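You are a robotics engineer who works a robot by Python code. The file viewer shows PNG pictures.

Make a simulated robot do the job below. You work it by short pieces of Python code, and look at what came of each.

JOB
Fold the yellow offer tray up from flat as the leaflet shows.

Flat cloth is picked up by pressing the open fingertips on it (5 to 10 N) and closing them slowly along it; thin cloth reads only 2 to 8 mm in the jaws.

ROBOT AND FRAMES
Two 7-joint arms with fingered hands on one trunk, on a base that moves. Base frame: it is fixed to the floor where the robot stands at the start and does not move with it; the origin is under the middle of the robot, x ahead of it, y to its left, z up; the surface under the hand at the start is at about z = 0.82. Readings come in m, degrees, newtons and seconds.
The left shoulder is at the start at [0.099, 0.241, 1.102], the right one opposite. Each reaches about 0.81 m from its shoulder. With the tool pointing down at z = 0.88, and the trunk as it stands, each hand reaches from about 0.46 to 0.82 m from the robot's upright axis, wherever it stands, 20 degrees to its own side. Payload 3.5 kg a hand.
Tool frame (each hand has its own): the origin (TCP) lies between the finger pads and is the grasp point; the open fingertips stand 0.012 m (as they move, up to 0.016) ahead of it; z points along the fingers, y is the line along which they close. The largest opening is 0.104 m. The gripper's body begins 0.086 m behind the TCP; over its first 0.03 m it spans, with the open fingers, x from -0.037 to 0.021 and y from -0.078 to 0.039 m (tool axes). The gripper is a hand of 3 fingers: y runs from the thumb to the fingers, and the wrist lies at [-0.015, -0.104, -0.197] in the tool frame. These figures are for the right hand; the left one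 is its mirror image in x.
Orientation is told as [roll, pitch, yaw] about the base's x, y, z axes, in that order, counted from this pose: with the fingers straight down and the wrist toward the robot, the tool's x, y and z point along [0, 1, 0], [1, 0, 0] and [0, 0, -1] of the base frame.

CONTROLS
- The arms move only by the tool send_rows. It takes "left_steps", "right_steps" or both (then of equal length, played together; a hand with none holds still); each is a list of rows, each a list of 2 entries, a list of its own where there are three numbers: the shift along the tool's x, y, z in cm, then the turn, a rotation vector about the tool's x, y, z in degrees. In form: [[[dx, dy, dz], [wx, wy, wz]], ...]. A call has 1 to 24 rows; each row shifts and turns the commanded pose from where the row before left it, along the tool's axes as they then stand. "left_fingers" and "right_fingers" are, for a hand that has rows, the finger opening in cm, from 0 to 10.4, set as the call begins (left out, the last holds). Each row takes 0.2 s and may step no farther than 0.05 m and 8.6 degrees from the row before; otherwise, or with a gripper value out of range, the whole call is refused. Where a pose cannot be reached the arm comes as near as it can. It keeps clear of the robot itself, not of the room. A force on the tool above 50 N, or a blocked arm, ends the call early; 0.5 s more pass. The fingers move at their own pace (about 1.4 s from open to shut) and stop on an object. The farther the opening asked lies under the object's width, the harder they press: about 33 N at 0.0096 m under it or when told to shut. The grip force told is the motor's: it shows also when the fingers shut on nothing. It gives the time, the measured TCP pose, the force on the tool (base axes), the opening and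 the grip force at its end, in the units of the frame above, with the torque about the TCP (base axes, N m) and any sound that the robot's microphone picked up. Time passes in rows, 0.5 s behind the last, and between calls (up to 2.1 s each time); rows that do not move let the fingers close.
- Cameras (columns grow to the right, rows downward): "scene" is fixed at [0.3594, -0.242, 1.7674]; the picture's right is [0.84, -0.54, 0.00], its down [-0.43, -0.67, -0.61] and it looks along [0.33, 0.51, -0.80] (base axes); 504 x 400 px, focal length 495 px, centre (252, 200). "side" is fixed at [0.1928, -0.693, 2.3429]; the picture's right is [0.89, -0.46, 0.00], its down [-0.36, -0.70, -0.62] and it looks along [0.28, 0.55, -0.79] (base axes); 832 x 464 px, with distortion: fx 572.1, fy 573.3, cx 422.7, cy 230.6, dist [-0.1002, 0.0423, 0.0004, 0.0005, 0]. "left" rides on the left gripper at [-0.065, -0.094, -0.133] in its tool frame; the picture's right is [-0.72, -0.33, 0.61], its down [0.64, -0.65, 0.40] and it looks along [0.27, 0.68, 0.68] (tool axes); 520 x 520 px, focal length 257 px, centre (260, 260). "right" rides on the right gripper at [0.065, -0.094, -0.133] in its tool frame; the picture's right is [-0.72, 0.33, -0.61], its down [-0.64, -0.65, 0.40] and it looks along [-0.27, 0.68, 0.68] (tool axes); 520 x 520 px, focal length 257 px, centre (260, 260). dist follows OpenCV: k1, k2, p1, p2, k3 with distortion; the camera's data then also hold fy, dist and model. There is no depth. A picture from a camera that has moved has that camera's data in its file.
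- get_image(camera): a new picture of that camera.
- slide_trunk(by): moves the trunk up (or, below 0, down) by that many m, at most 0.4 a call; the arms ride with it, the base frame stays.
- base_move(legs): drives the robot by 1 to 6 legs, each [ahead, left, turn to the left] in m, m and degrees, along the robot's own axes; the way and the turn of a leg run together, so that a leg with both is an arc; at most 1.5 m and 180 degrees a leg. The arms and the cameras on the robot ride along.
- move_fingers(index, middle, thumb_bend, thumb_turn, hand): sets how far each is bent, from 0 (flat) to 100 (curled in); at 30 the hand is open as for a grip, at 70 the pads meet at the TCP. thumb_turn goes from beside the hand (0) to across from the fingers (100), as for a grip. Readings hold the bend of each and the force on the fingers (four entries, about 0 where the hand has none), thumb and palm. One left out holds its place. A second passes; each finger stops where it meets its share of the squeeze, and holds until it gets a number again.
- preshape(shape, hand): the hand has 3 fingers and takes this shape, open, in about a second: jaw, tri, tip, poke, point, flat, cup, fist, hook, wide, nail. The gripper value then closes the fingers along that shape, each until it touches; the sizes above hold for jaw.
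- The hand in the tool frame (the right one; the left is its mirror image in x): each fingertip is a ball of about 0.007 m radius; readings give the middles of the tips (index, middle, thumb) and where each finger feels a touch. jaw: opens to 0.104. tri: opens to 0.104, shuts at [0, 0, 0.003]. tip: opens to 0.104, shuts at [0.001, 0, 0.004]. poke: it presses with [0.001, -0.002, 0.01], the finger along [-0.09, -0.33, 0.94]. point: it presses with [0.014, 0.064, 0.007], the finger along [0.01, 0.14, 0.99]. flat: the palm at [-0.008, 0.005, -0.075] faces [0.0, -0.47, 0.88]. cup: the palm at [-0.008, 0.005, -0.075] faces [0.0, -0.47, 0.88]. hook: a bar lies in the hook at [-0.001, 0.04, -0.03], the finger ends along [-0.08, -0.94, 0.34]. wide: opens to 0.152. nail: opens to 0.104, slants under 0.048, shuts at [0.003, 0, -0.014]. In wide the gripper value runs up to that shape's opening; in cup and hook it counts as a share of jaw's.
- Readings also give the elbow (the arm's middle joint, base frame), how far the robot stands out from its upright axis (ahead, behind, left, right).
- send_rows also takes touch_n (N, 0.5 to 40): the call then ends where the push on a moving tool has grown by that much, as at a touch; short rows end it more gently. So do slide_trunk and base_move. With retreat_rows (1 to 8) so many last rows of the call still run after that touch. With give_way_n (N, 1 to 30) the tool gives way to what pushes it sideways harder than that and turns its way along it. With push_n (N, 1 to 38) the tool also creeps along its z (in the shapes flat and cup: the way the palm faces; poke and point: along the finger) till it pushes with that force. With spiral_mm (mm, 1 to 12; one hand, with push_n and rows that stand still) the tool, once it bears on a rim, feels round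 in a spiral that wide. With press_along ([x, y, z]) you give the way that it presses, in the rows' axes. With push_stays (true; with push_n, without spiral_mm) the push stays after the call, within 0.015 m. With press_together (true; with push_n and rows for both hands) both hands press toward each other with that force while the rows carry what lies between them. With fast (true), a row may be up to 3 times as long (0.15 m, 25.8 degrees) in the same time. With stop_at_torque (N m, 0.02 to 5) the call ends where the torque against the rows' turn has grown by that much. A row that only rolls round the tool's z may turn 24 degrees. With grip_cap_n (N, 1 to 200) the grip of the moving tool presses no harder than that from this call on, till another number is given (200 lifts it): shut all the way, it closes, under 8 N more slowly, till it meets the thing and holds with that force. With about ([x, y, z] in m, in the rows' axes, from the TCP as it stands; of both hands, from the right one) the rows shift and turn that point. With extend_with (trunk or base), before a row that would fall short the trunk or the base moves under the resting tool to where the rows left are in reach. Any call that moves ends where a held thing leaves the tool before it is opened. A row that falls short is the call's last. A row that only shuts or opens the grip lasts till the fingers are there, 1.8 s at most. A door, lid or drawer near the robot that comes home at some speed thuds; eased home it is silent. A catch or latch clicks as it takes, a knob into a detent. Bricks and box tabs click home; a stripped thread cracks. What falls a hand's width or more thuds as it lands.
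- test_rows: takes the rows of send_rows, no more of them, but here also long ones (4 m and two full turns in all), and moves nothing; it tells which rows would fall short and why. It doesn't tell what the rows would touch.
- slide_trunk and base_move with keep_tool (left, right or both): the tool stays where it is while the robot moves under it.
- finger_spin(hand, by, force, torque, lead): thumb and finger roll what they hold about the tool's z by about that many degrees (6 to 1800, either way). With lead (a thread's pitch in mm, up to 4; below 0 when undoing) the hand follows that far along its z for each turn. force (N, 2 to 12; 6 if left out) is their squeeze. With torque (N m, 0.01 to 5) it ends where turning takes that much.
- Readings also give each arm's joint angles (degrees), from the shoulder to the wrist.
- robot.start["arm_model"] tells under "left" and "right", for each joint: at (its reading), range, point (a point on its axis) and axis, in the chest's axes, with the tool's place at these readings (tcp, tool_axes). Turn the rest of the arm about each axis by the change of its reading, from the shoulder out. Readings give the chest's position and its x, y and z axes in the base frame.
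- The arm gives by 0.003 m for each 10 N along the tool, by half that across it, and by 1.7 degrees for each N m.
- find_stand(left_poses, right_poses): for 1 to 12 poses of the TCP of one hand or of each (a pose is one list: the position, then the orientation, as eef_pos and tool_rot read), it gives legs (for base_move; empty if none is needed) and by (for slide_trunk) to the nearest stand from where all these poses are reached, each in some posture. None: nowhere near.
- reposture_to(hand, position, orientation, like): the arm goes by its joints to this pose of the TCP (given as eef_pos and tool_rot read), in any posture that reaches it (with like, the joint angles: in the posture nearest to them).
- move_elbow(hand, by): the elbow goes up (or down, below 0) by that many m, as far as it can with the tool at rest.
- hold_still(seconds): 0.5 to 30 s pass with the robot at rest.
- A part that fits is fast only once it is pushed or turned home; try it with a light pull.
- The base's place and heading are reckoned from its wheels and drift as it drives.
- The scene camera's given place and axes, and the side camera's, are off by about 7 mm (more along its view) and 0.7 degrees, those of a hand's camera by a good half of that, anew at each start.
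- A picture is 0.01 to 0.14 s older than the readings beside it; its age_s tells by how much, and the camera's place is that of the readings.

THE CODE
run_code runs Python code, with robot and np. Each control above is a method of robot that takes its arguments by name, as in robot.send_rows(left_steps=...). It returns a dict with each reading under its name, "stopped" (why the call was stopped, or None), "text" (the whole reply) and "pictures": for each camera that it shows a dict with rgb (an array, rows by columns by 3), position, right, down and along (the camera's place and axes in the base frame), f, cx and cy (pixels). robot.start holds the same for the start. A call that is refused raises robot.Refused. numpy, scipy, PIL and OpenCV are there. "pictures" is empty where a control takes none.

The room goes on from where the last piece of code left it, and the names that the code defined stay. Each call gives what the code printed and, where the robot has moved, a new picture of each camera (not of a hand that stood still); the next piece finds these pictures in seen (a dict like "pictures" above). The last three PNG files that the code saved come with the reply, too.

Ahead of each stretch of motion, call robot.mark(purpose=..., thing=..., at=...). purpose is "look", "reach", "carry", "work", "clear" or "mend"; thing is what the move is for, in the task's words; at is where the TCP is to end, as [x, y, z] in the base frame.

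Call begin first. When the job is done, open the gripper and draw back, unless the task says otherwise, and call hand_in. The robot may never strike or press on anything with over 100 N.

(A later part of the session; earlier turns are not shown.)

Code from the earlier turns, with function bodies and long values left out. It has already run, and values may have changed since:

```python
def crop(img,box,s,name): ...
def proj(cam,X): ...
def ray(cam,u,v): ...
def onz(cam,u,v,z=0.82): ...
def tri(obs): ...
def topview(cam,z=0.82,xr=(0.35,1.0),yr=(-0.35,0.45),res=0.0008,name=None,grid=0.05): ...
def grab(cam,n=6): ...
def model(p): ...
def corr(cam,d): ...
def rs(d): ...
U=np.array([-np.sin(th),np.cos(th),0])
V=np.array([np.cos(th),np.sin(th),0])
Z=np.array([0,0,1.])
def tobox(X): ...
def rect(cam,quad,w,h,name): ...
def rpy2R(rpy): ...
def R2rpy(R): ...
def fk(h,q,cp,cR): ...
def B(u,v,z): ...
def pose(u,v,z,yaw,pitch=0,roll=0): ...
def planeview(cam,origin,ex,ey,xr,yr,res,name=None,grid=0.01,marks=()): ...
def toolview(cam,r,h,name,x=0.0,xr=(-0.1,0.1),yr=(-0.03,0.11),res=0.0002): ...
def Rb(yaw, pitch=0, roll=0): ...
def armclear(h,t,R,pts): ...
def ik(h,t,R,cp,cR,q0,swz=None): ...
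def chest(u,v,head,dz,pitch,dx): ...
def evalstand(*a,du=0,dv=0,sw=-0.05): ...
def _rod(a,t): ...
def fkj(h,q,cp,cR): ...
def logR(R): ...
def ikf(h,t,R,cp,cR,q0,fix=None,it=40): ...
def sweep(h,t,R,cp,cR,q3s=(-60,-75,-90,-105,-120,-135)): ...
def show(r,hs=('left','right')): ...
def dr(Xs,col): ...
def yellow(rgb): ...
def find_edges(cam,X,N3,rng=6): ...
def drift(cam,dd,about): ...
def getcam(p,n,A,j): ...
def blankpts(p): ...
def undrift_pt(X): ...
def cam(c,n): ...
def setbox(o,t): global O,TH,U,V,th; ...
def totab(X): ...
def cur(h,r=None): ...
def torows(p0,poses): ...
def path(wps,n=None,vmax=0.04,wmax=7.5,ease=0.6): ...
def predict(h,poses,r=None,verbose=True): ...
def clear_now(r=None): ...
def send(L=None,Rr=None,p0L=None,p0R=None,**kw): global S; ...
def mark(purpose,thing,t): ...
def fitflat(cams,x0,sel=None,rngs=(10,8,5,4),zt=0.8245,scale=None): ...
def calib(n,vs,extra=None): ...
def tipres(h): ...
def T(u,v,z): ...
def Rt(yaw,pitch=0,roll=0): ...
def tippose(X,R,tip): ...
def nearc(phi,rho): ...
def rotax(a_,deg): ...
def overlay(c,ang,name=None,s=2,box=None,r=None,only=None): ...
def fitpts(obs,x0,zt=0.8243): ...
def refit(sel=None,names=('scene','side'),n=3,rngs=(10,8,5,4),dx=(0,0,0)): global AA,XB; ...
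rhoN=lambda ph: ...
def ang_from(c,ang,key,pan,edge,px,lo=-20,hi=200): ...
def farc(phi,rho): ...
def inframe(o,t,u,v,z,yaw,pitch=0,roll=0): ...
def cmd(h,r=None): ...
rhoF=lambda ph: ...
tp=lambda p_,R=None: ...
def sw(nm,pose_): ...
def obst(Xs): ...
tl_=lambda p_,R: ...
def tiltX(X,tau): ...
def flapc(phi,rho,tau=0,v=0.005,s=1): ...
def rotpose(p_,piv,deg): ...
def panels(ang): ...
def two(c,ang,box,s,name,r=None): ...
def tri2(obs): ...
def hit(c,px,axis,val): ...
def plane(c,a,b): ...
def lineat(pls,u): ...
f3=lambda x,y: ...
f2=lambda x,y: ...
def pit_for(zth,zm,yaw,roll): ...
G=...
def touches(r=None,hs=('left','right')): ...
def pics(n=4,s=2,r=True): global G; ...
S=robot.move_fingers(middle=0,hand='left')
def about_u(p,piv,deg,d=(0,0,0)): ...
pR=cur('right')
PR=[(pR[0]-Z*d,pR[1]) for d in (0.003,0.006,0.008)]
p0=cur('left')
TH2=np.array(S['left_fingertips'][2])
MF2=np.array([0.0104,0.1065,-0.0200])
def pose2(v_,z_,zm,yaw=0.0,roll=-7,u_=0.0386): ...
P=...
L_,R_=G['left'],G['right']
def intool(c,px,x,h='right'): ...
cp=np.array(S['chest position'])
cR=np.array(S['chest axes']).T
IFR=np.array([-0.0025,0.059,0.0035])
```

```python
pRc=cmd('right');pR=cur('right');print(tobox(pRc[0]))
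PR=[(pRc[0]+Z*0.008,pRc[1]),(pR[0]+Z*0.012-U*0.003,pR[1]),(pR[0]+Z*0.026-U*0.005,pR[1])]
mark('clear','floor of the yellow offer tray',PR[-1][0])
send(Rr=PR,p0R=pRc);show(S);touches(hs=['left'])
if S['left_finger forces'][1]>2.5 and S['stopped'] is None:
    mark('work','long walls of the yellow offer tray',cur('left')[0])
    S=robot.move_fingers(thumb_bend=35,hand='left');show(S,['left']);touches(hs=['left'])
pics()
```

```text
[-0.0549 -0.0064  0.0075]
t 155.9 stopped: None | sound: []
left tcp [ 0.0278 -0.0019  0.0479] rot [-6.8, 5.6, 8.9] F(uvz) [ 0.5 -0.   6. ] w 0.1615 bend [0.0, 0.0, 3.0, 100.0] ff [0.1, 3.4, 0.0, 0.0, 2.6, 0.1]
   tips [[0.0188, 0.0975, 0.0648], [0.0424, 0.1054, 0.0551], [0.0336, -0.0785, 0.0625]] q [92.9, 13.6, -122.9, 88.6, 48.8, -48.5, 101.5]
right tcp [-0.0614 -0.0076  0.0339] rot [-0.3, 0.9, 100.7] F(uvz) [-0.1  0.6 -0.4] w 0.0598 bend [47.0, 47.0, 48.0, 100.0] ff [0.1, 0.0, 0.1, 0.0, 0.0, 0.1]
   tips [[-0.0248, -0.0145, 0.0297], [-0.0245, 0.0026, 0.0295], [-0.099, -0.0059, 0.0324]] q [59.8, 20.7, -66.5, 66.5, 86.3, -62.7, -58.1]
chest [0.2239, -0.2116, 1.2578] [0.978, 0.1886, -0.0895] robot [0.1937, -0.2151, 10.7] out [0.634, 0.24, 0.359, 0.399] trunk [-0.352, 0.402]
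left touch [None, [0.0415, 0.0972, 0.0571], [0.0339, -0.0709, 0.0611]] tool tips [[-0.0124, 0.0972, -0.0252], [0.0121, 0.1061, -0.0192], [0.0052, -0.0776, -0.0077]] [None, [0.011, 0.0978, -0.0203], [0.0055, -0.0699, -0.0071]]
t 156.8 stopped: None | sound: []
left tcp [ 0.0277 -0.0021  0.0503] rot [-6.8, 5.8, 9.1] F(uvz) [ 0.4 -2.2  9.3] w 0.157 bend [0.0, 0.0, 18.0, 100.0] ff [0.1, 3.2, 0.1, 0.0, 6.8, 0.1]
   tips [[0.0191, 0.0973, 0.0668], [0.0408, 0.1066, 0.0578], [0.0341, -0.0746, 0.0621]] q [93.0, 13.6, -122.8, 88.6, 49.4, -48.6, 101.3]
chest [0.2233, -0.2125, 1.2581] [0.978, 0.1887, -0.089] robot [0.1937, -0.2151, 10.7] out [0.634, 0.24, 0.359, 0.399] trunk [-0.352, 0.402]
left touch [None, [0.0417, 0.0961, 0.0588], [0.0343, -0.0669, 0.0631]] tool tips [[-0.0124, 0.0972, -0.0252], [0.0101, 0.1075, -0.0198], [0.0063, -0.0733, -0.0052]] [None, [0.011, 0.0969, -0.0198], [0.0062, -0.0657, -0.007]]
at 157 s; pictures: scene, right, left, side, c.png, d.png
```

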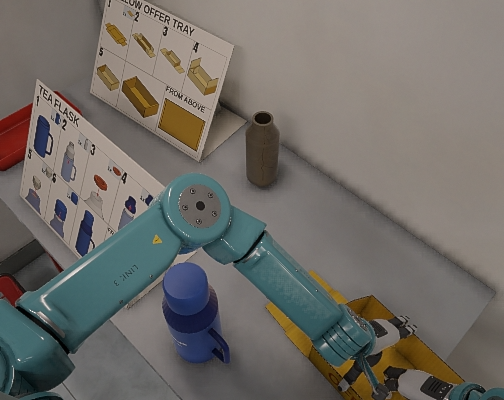

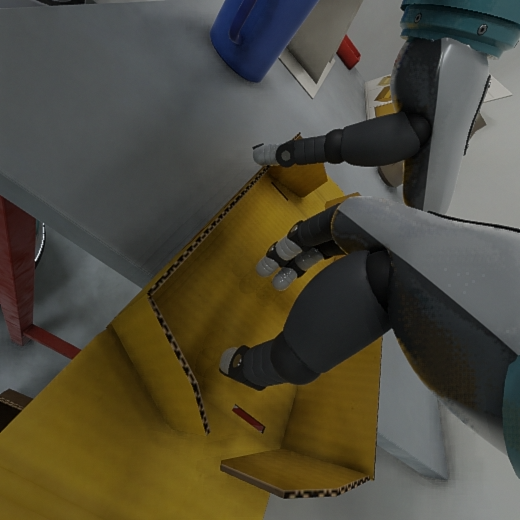

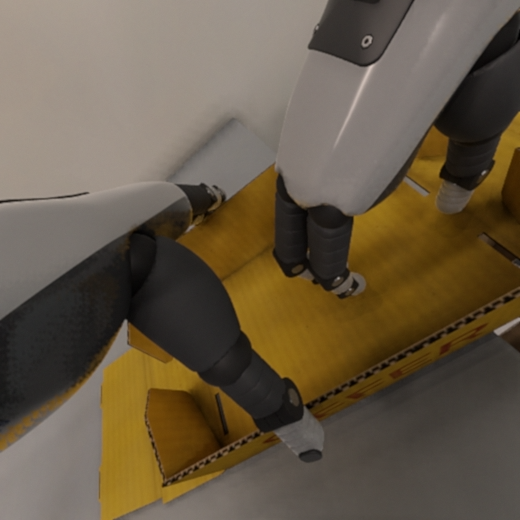

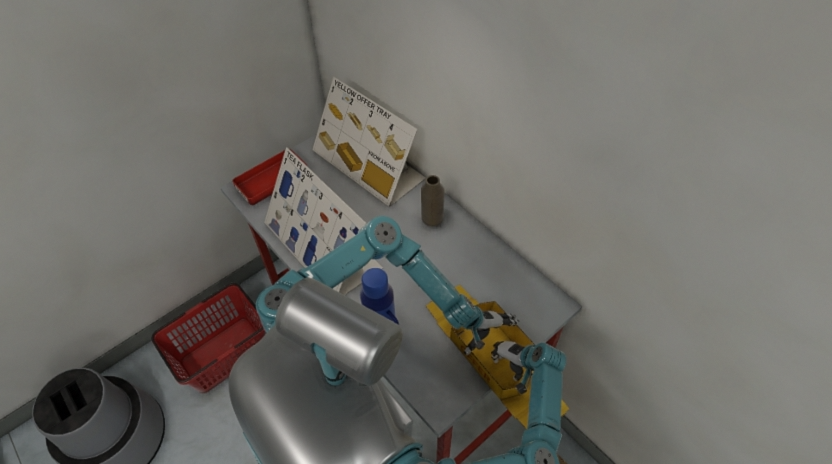

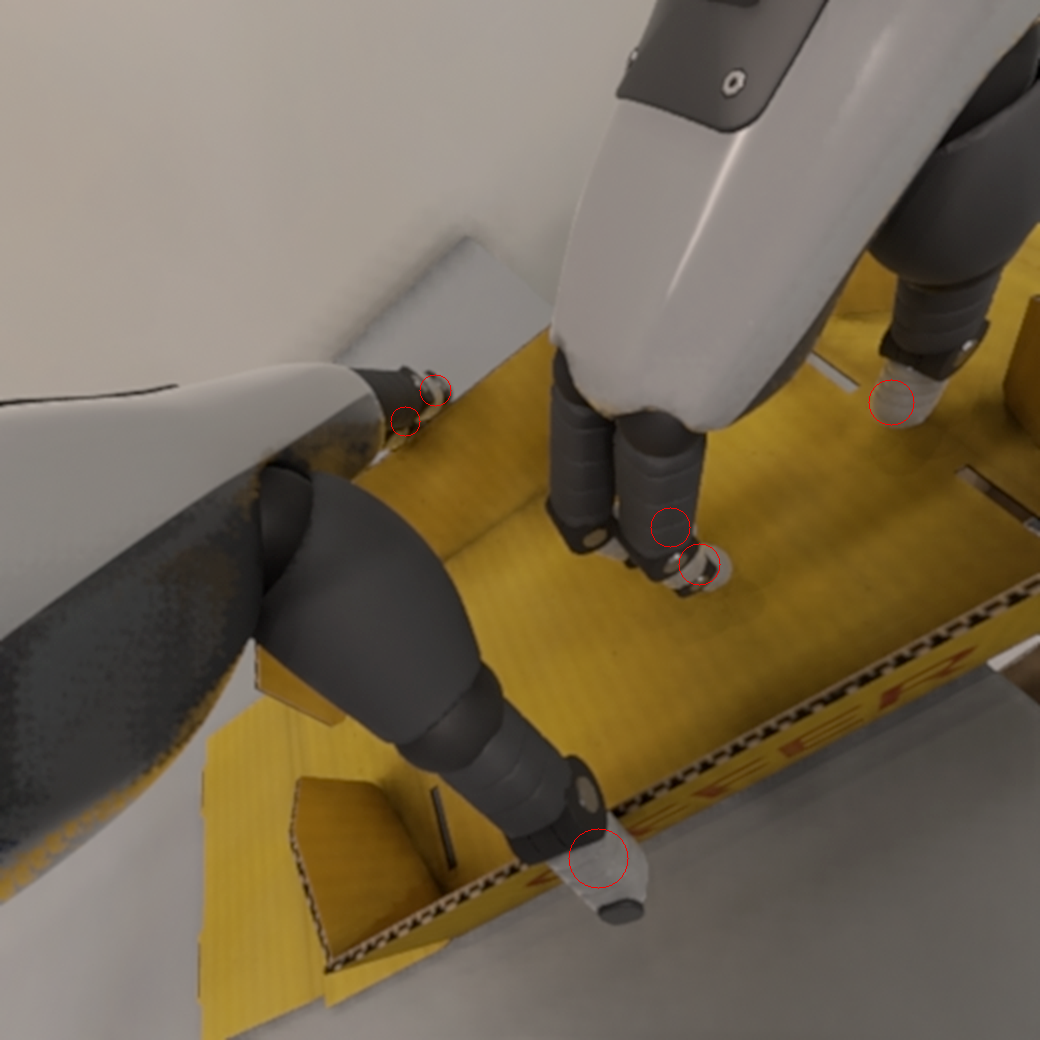

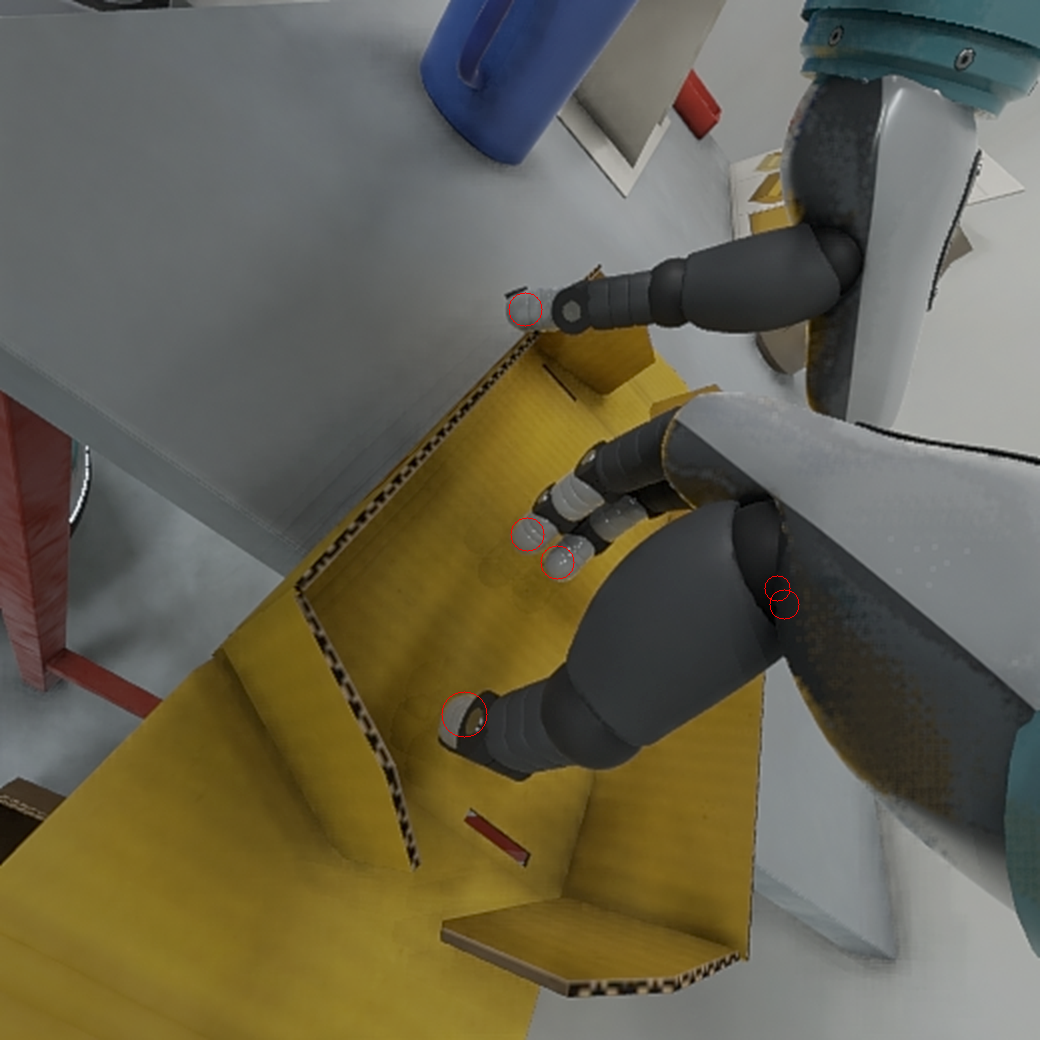

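```python
p0=cur('left')
P=[(p0[0]-V*a-Z*b,p0[1]) for a,b in [(0.003,0.001),(0.009,0.0015),(0.016,0.0015),(0.021,0.001),(0.023,0.001)]]
for t_,R_2 in P: print(tobox(t_+R_2@MF2))
mark('work','long walls of the yellow offer tray',P[-1][0])
send(L=P,p0L=p0);show(S,['left']);touches(hs=['left']);pics()
```

```text
[0.0412 0.1026 0.0571]
[0.0412 0.0966 0.0566]
[0.0412 0.0896 0.0566]
[0.0412 0.0846 0.0571]
[0.0412 0.0826 0.0571]
t 158.3 stopped: None | sound: []
left tcp [ 0.0293 -0.0238  0.0494] rot [-6.8, 4.7, 9.0] F(uvz) [0.6 2.1 6.9] w 0.1505 bend [0.0, 0.0, 27.0, 100.0] ff [1.5, 5.6, 0.1, 0.0, 1.4, 0.1]
   tips [[0.0205, 0.0753, 0.0686], [0.0445, 0.0841, 0.0599], [0.0372, -0.0886, 0.0544]] q [92.5, 15.3, -122.5, 94.7, 43.8, -52.4, 106.5]
chest [0.2226, -0.2114, 1.2584] [0.978, 0.1887, -0.0895] robot [0.1937, -0.2151, 10.7] out [0.615, 0.24, 0.367, 0.399] trunk [-0.352, 0.402]
left touch [[0.0216, 0.0754, 0.0622], [0.0436, 0.0754, 0.0622], [0.0361, -0.0782, 0.0618]] tool tips [[-0.0125, 0.0972, -0.026], [0.0122, 0.1068, -0.0209], [0.0082, -0.0649, -0.0007]] [[-0.0107, 0.0978, -0.0198], [0.0112, 0.0979, -0.0224], [0.0061, -0.0552, -0.0087]]
at 159 s; pictures: scene, left, side, c.png, d.png
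```

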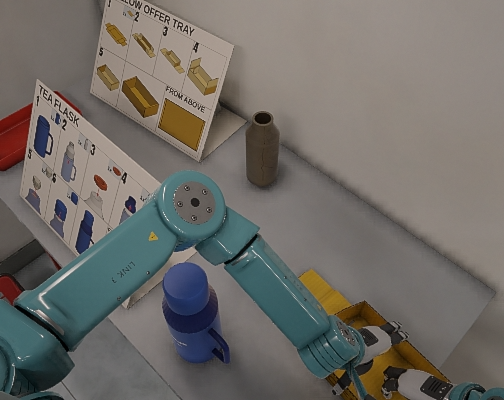

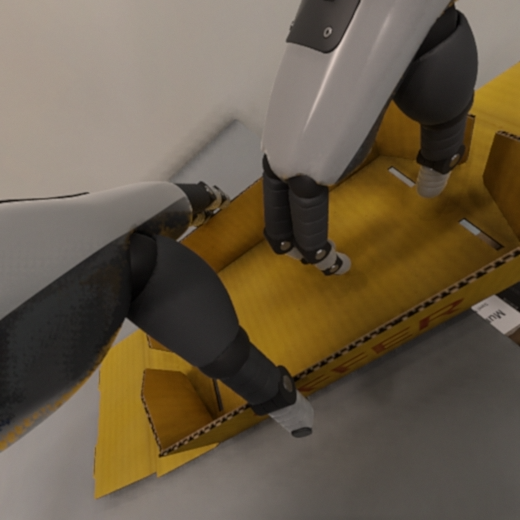

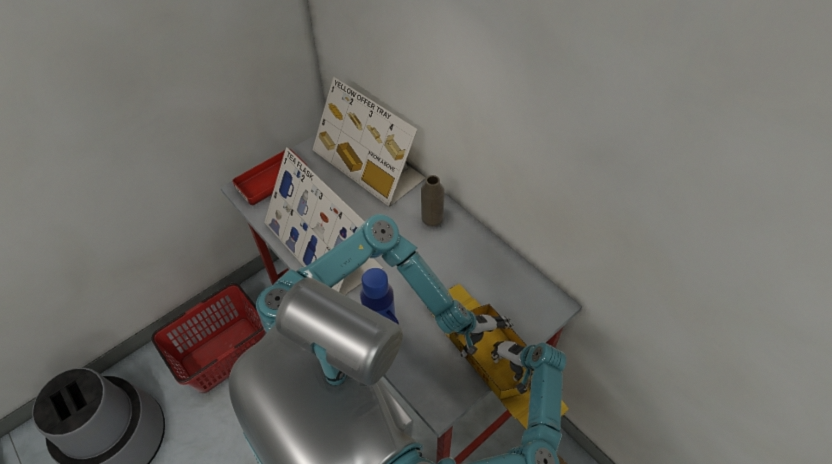

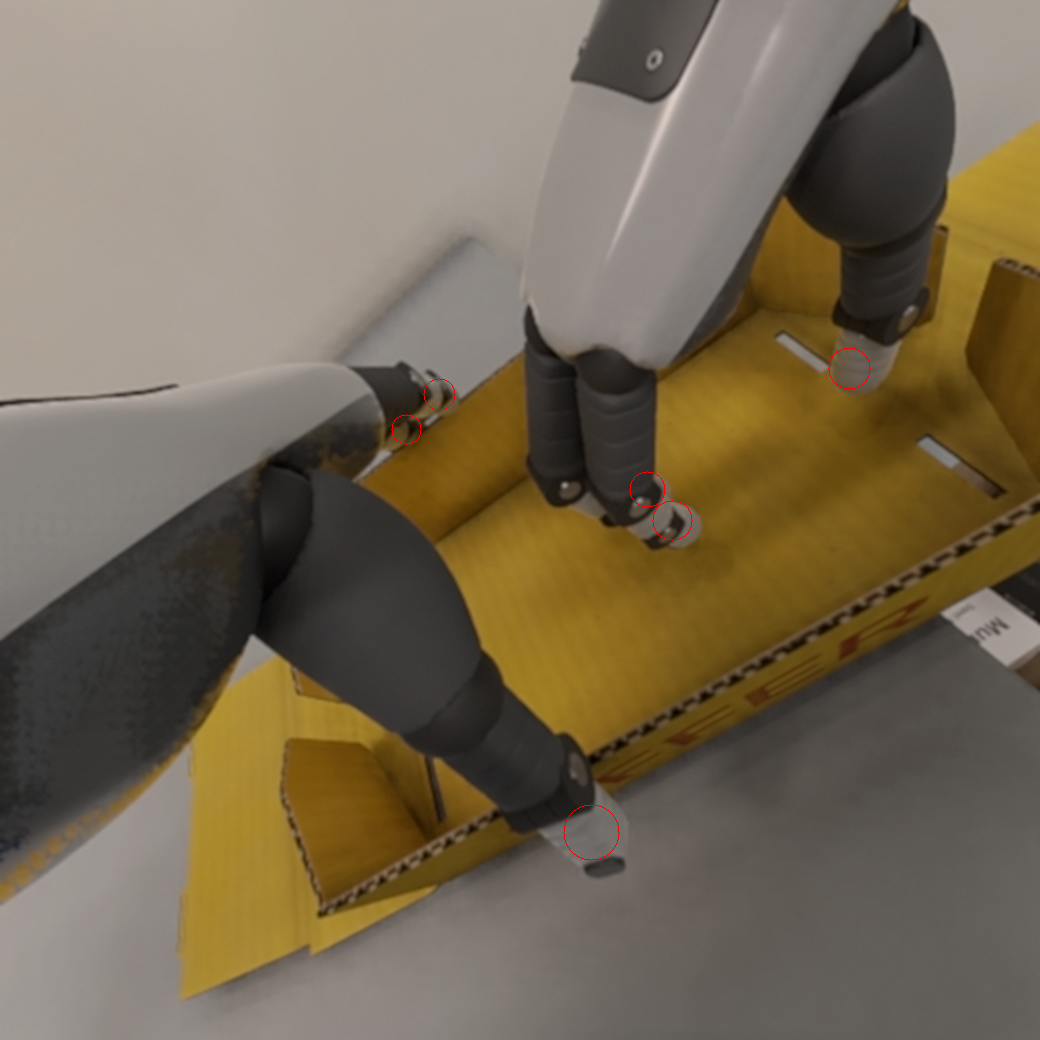

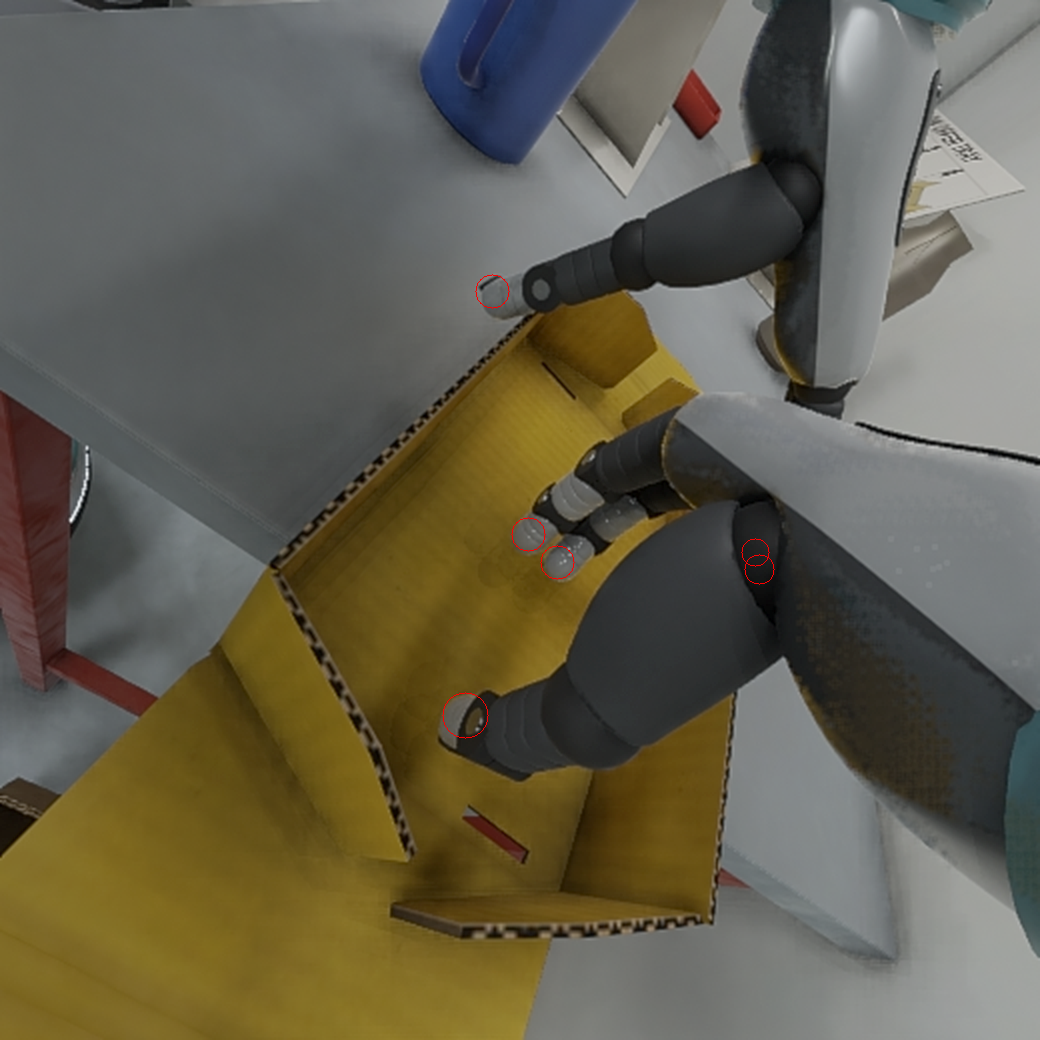

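```python
pics()
L_,R_=G['left'],G['right']
ang=dict(N=88,F=89,FR=62,NR=70,NL=70,FL=70,L=3,R=0,Ls=0,Li=0,Rs=0,Ri=0,tau=0)
two(G['right'],ang,(90,250,390,520),3,'d.png',S)
two(G['left'],ang,(330,80,520,330),4,'c.png',S)
```

```text
at 159 s; pictures: d.png, c.png
```

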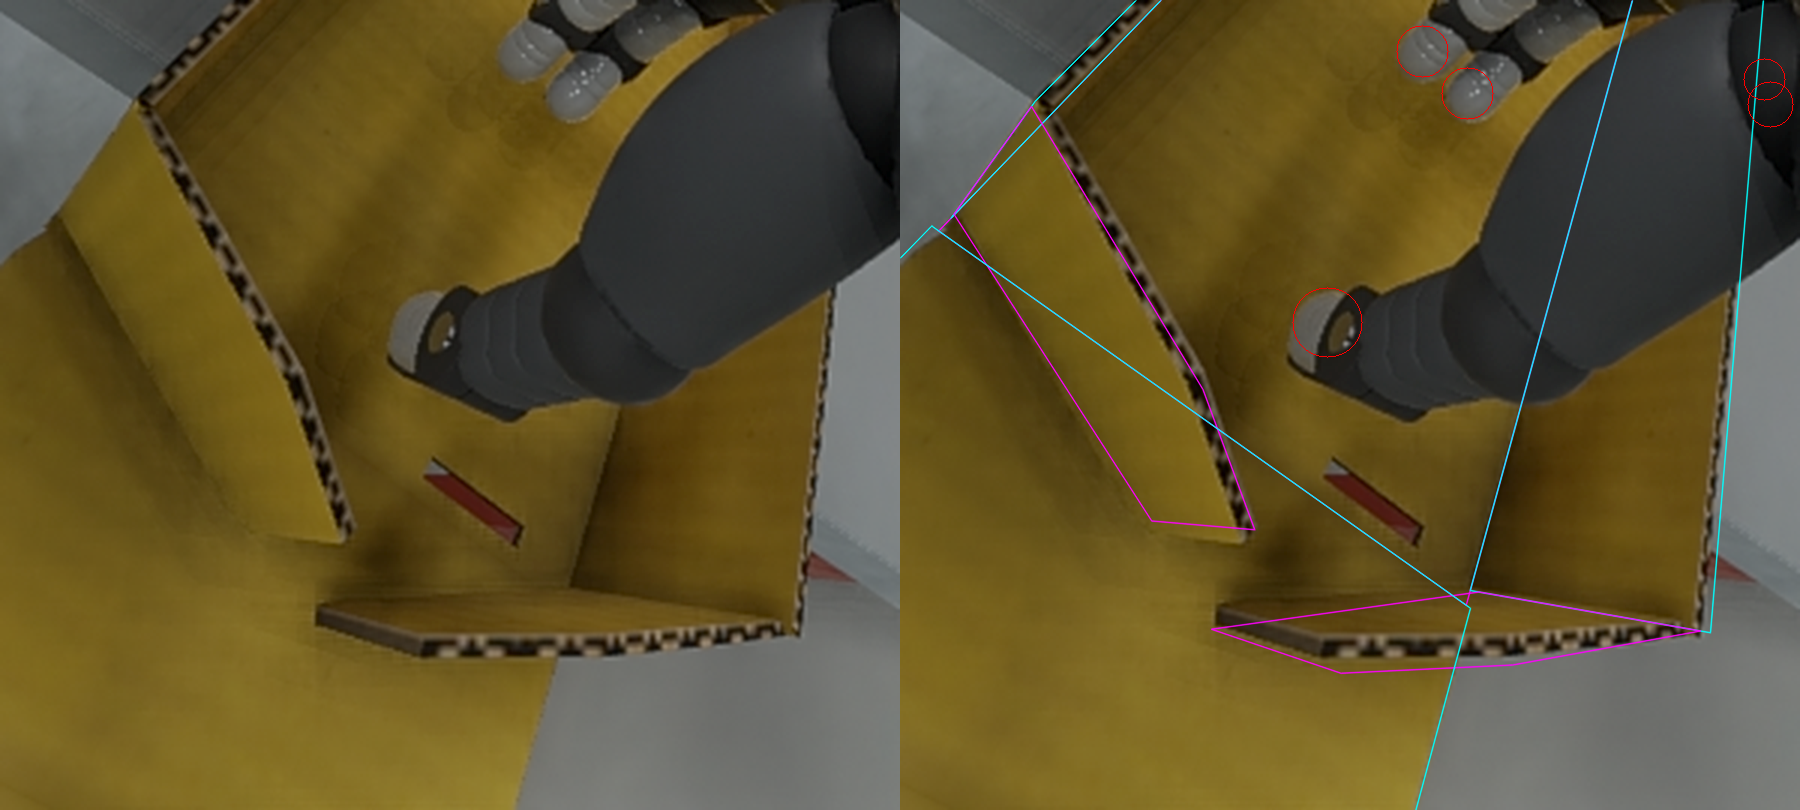

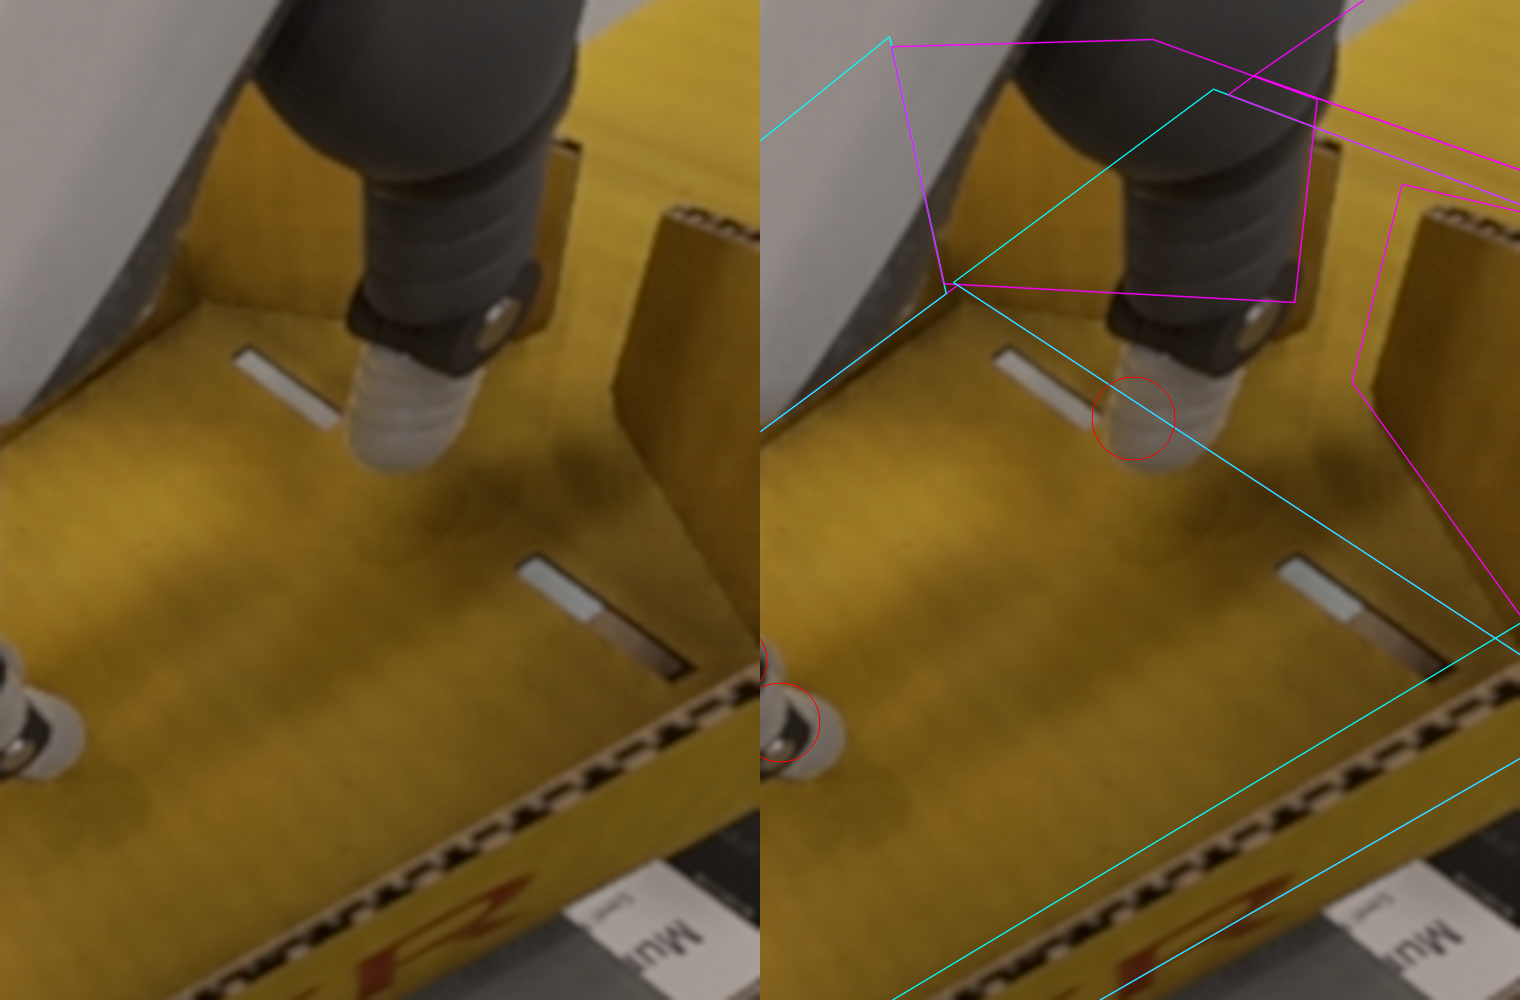

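```python
pR=cur('right')
wps=[pR,(B(-0.068,-0.005,0.066),Rb(91,0)),(B(-0.11,-0.002,0.080),Rb(90,2)),(B(-0.188,0.001,0.078),Rb(90,6)),(B(-0.210,0.001,0.052),Rb(90,8)),(B(-0.210,0.001,0.026),Rb(90,8))]
PR=path(wps,vmax=0.03);o=predict('right',PR)
p0=cur('left');n=len(PR)
PLs=[(p0[0]-(V*0.003+Z*0.001)*min(1,(i+1)/3),p0[1]) for i in range(n)]
for t_,R_2 in PR: print(tobox(t_+R_2@[0,0.037,0.004]),tobox(t_+R_2@[0,-0.0376,0.003]))
if max(k[2] for k in o)<0.002:
    mark('reach','right ears of the yellow offer tray',PR[-1][0])
    send(L=PLs,p0L=p0,Rr=PR);show(S);touches(hs=['left'])
    if S['stopped'] is None:
        mark('work','long walls of the yellow offer tray',cur('left')[0])
        S=robot.move_fingers(thumb_bend=40,hand='left');show(S,['left']);touches(hs=['left'])
pics()
```

```text
right rows 8 min clear 0.261 wall at 0 max ik err 0.0001 end q [ 53.  35. -55.  59. 104. -69. -84.] elbow [-0.5685 -0.3418  0.2736]
[-0.0268 -0.0068  0.0509] [-0.1014 -0.0049  0.0524]
[-0.0358 -0.0051  0.0665] [-0.1104 -0.0041  0.067 ]
[-0.0678 -0.0024  0.0769] [-0.1424 -0.0023  0.0756]
[-0.1048 -0.0004  0.078 ] [-0.1793 -0.0004  0.0744]
[-0.1409  0.0008  0.0781] [-0.2153  0.0008  0.0721]
[-0.1662  0.0011  0.0676] [-0.2404  0.0011  0.0594]
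[-0.1728  0.001   0.046 ] [-0.2468  0.001   0.0366]
[-0.1728  0.001   0.0272] [-0.2468  0.001   0.0178]
t 160.8 stopped: None | sound: []
left tcp [ 0.0297 -0.0245  0.0506] rot [-7.0, 3.4, 9.4] F(uvz) [-0.   1.6 13. ] w 0.1374 bend [3.0, 0.0, 32.0, 100.0] ff [3.1, 11.3, 0.0, 0.0, 4.4, 0.0]
   tips [[0.0207, 0.0705, 0.067], [0.043, 0.0815, 0.0608], [0.0397, -0.0805, 0.0518]] q [92.1, 15.6, -122.4, 96.0, 41.2, -53.6, 108.6]
right tcp [-0.2104 -0.0005  0.0246] rot [0.2, -8.2, 98.9] F(uvz) [ 0.6 -0.9  0.5] w 0.0598 bend [47.0, 47.0, 48.0, 100.0] ff [0.0, 0.0, 0.0, 0.0, 0.1, 0.1]
   tips [[-0.1733, -0.0064, 0.0263], [-0.1735, 0.0107, 0.0259], [-0.2473, -0.0001, 0.0172]] q [52.7, 35.3, -54.4, 59.3, 103.3, -69.7, -84.5]
chest [0.2233, -0.2121, 1.2593] [0.978, 0.1886, -0.0887] robot [0.1937, -0.2151, 10.7] out [0.611, 0.24, 0.368, 0.469] trunk [-0.352, 0.402]
left touch [[0.0222, 0.071, 0.0625], [0.0438, 0.0718, 0.0621], [0.0393, -0.0686, 0.0624]] tool tips [[-0.0128, 0.0937, -0.0206], [0.0099, 0.1053, -0.0178], [0.0108, -0.0559, 0.0008]] [[-0.0108, 0.0945, -0.0163], [0.0107, 0.0956, -0.0186], [0.0089, -0.0446, -0.0103]]
t 162.1 stopped: None | sound: []
left tcp [ 0.0276 -0.0274  0.0494] rot [-7.0, 4.2, 9.1] F(uvz) [ 0.7 -1.6 11.4] w 0.1355 bend [3.0, 0.0, 32.0, 100.0] ff [8.4, 8.2, 0.0, 0.0, 2.9, 0.0]
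   tips [[0.0202, 0.0665, 0.0631], [0.0413, 0.0815, 0.0627], [0.0459, -0.0814, 0.0528]] q [92.2, 15.6, -122.4, 95.8, 42.2, -53.2, 107.8]
chest [0.2229, -0.2121, 1.2593] [0.978, 0.1887, -0.0884] robot [0.1937, -0.2151, 10.7] out [0.612, 0.24, 0.367, 0.469] trunk [-0.352, 0.402]
left touch [[0.0222, 0.0748, 0.0622], [0.0419, 0.0764, 0.0621], [0.0436, -0.0659, 0.0618]] tool tips [[-0.0105, 0.0926, -0.0194], [0.0102, 0.1077, -0.0227], [0.0186, -0.054, -0.0017]] [[-0.0086, 0.101, -0.0193], [0.011, 0.1027, -0.0218], [0.0149, -0.0392, -0.0115]]
at 162 s; pictures: scene, right, left, side, c.png, d.png
```

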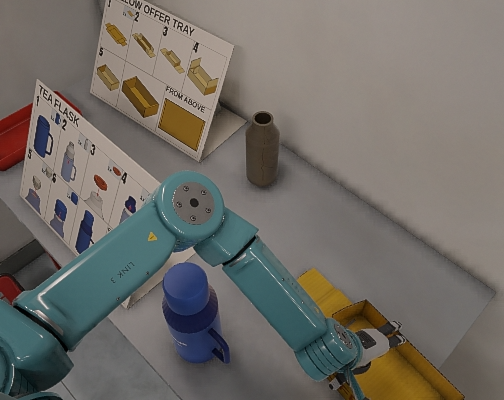

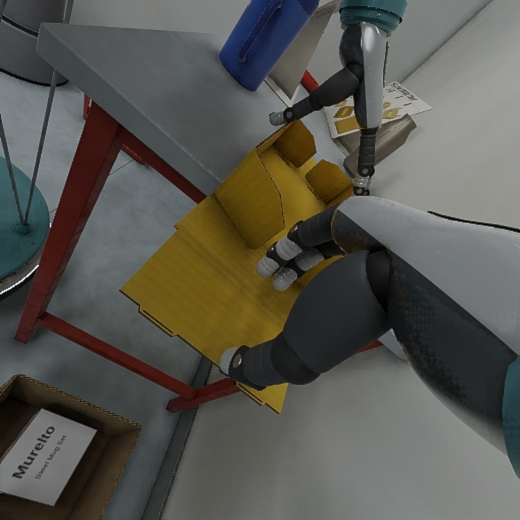

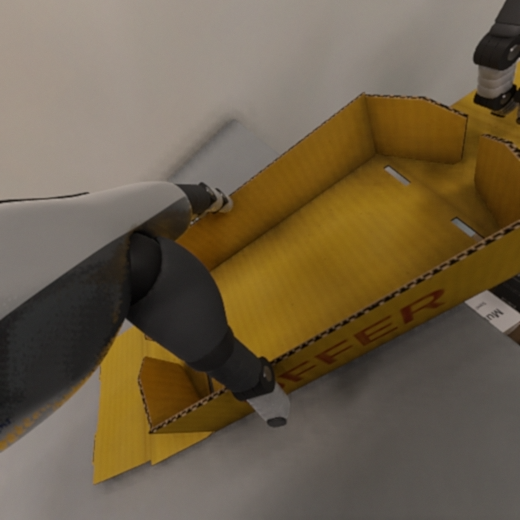

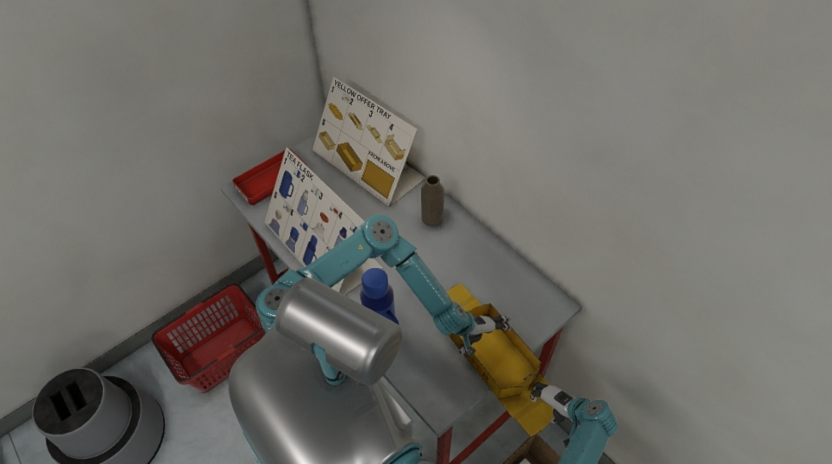

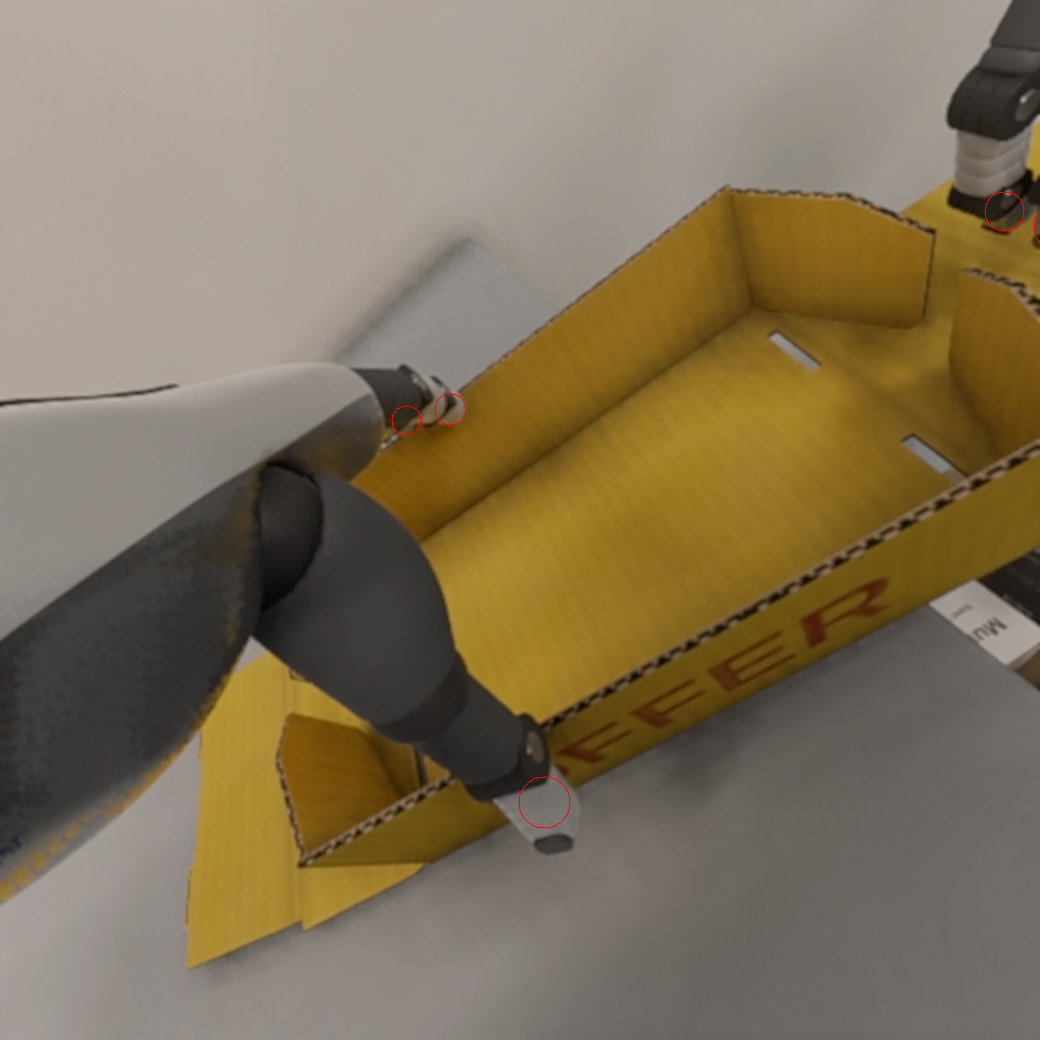

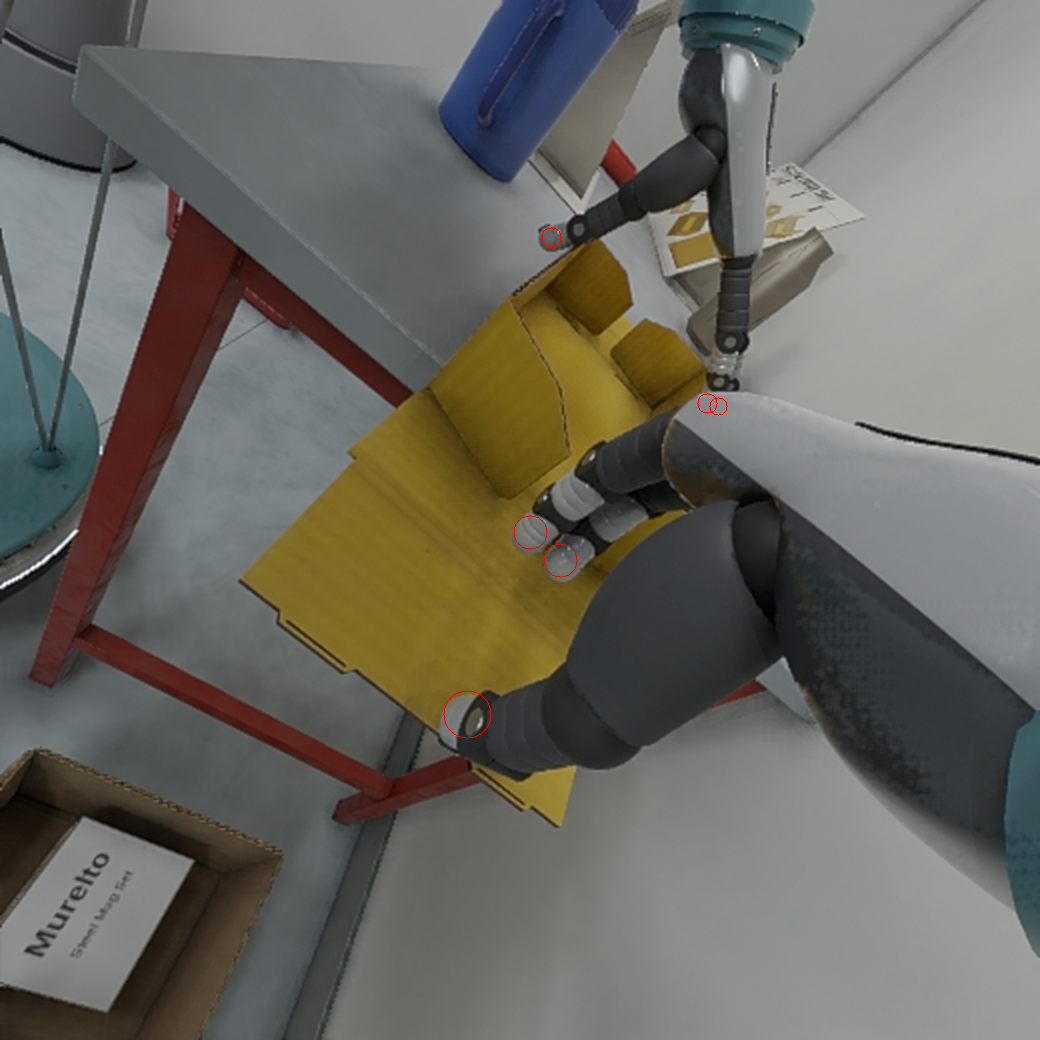

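```python
pics(6)
L_,R_=G['left'],G['right']
ang=dict(N=94,F=90,FR=64,NR=70,NL=70,FL=70,L=1,R=-3,Ls=0,Li=0,Rs=0,Ri=0,tau=0)
two(G['right'],ang,(110,100,400,420),3,'d.png',S)
two(G['left'],ang,(330,60,520,300),4,'c.png',S)
two(G['side'],ang,(430,275,580,440),5,'e.png',S)
for nm,o_ in {'NR tip top':[(L_,f2(966,270)),(R_,f2(568,455))],'FR corner top':[(L_,f2(727,187))]}.items():
    if len(o_)>1: X,e=tri2(o_);print(nm,tobox(X),e)
print('far top right',hit(L_,f2(727,187),0,-0.1155),'far bottom right',hit(L_,f2(752,307),2,0.0023))
print('FR tip bottom',hit(L_,f2(920,322),2,0.003),'NR tip bottom',hit(R_,f2(507,498),2,0.002),hit(L_,f2(950,370),2,0.002))
print('flap corners',hit(R_,f2(241,583),0,-0.2485),hit(R_,f2(560,827),0,-0.2485),hit(R_,f2(241,583),1,-0.066),hit(R_,f2(560,827),1,0.066))
print('near top',hit(L_,f2(303,865),2,0.062),hit(L_,f2(1040,451),2,0.062),hit(R_,f2(510,297),2,0.062),'near bottom',hit(L_,f2(430,862),2,0.0),hit(L_,f2(1040,547),2,0.0))
```

```text
NR tip top [-0.1369 -0.0115  0.0428] [array([-0.3, -0.3]), array([-0.3, -0.1])]
far top right [-0.1155  0.0691  0.0617] far bottom right [-0.1148  0.0682  0.0023]
FR tip bottom [-0.144   0.0085  0.003 ] NR tip bottom [-0.1328 -0.0123  0.002 ] [-0.1347 -0.0146  0.002 ]
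flap corners [-0.2485 -0.0719  0.0062] [-0.2485  0.0584 -0.0026] [-0.3216 -0.066   0.1328] [-0.2437  0.066  -0.0114]
near top [ 0.1227 -0.0648  0.062 ] [-0.0919 -0.0736  0.062 ] [-0.1096 -0.0719  0.062 ] near bottom [ 0.1244 -0.0664  0.    ] [-0.1048 -0.0769  0.    ]
at 162 s; pictures: d.png, c.png, e.png
```

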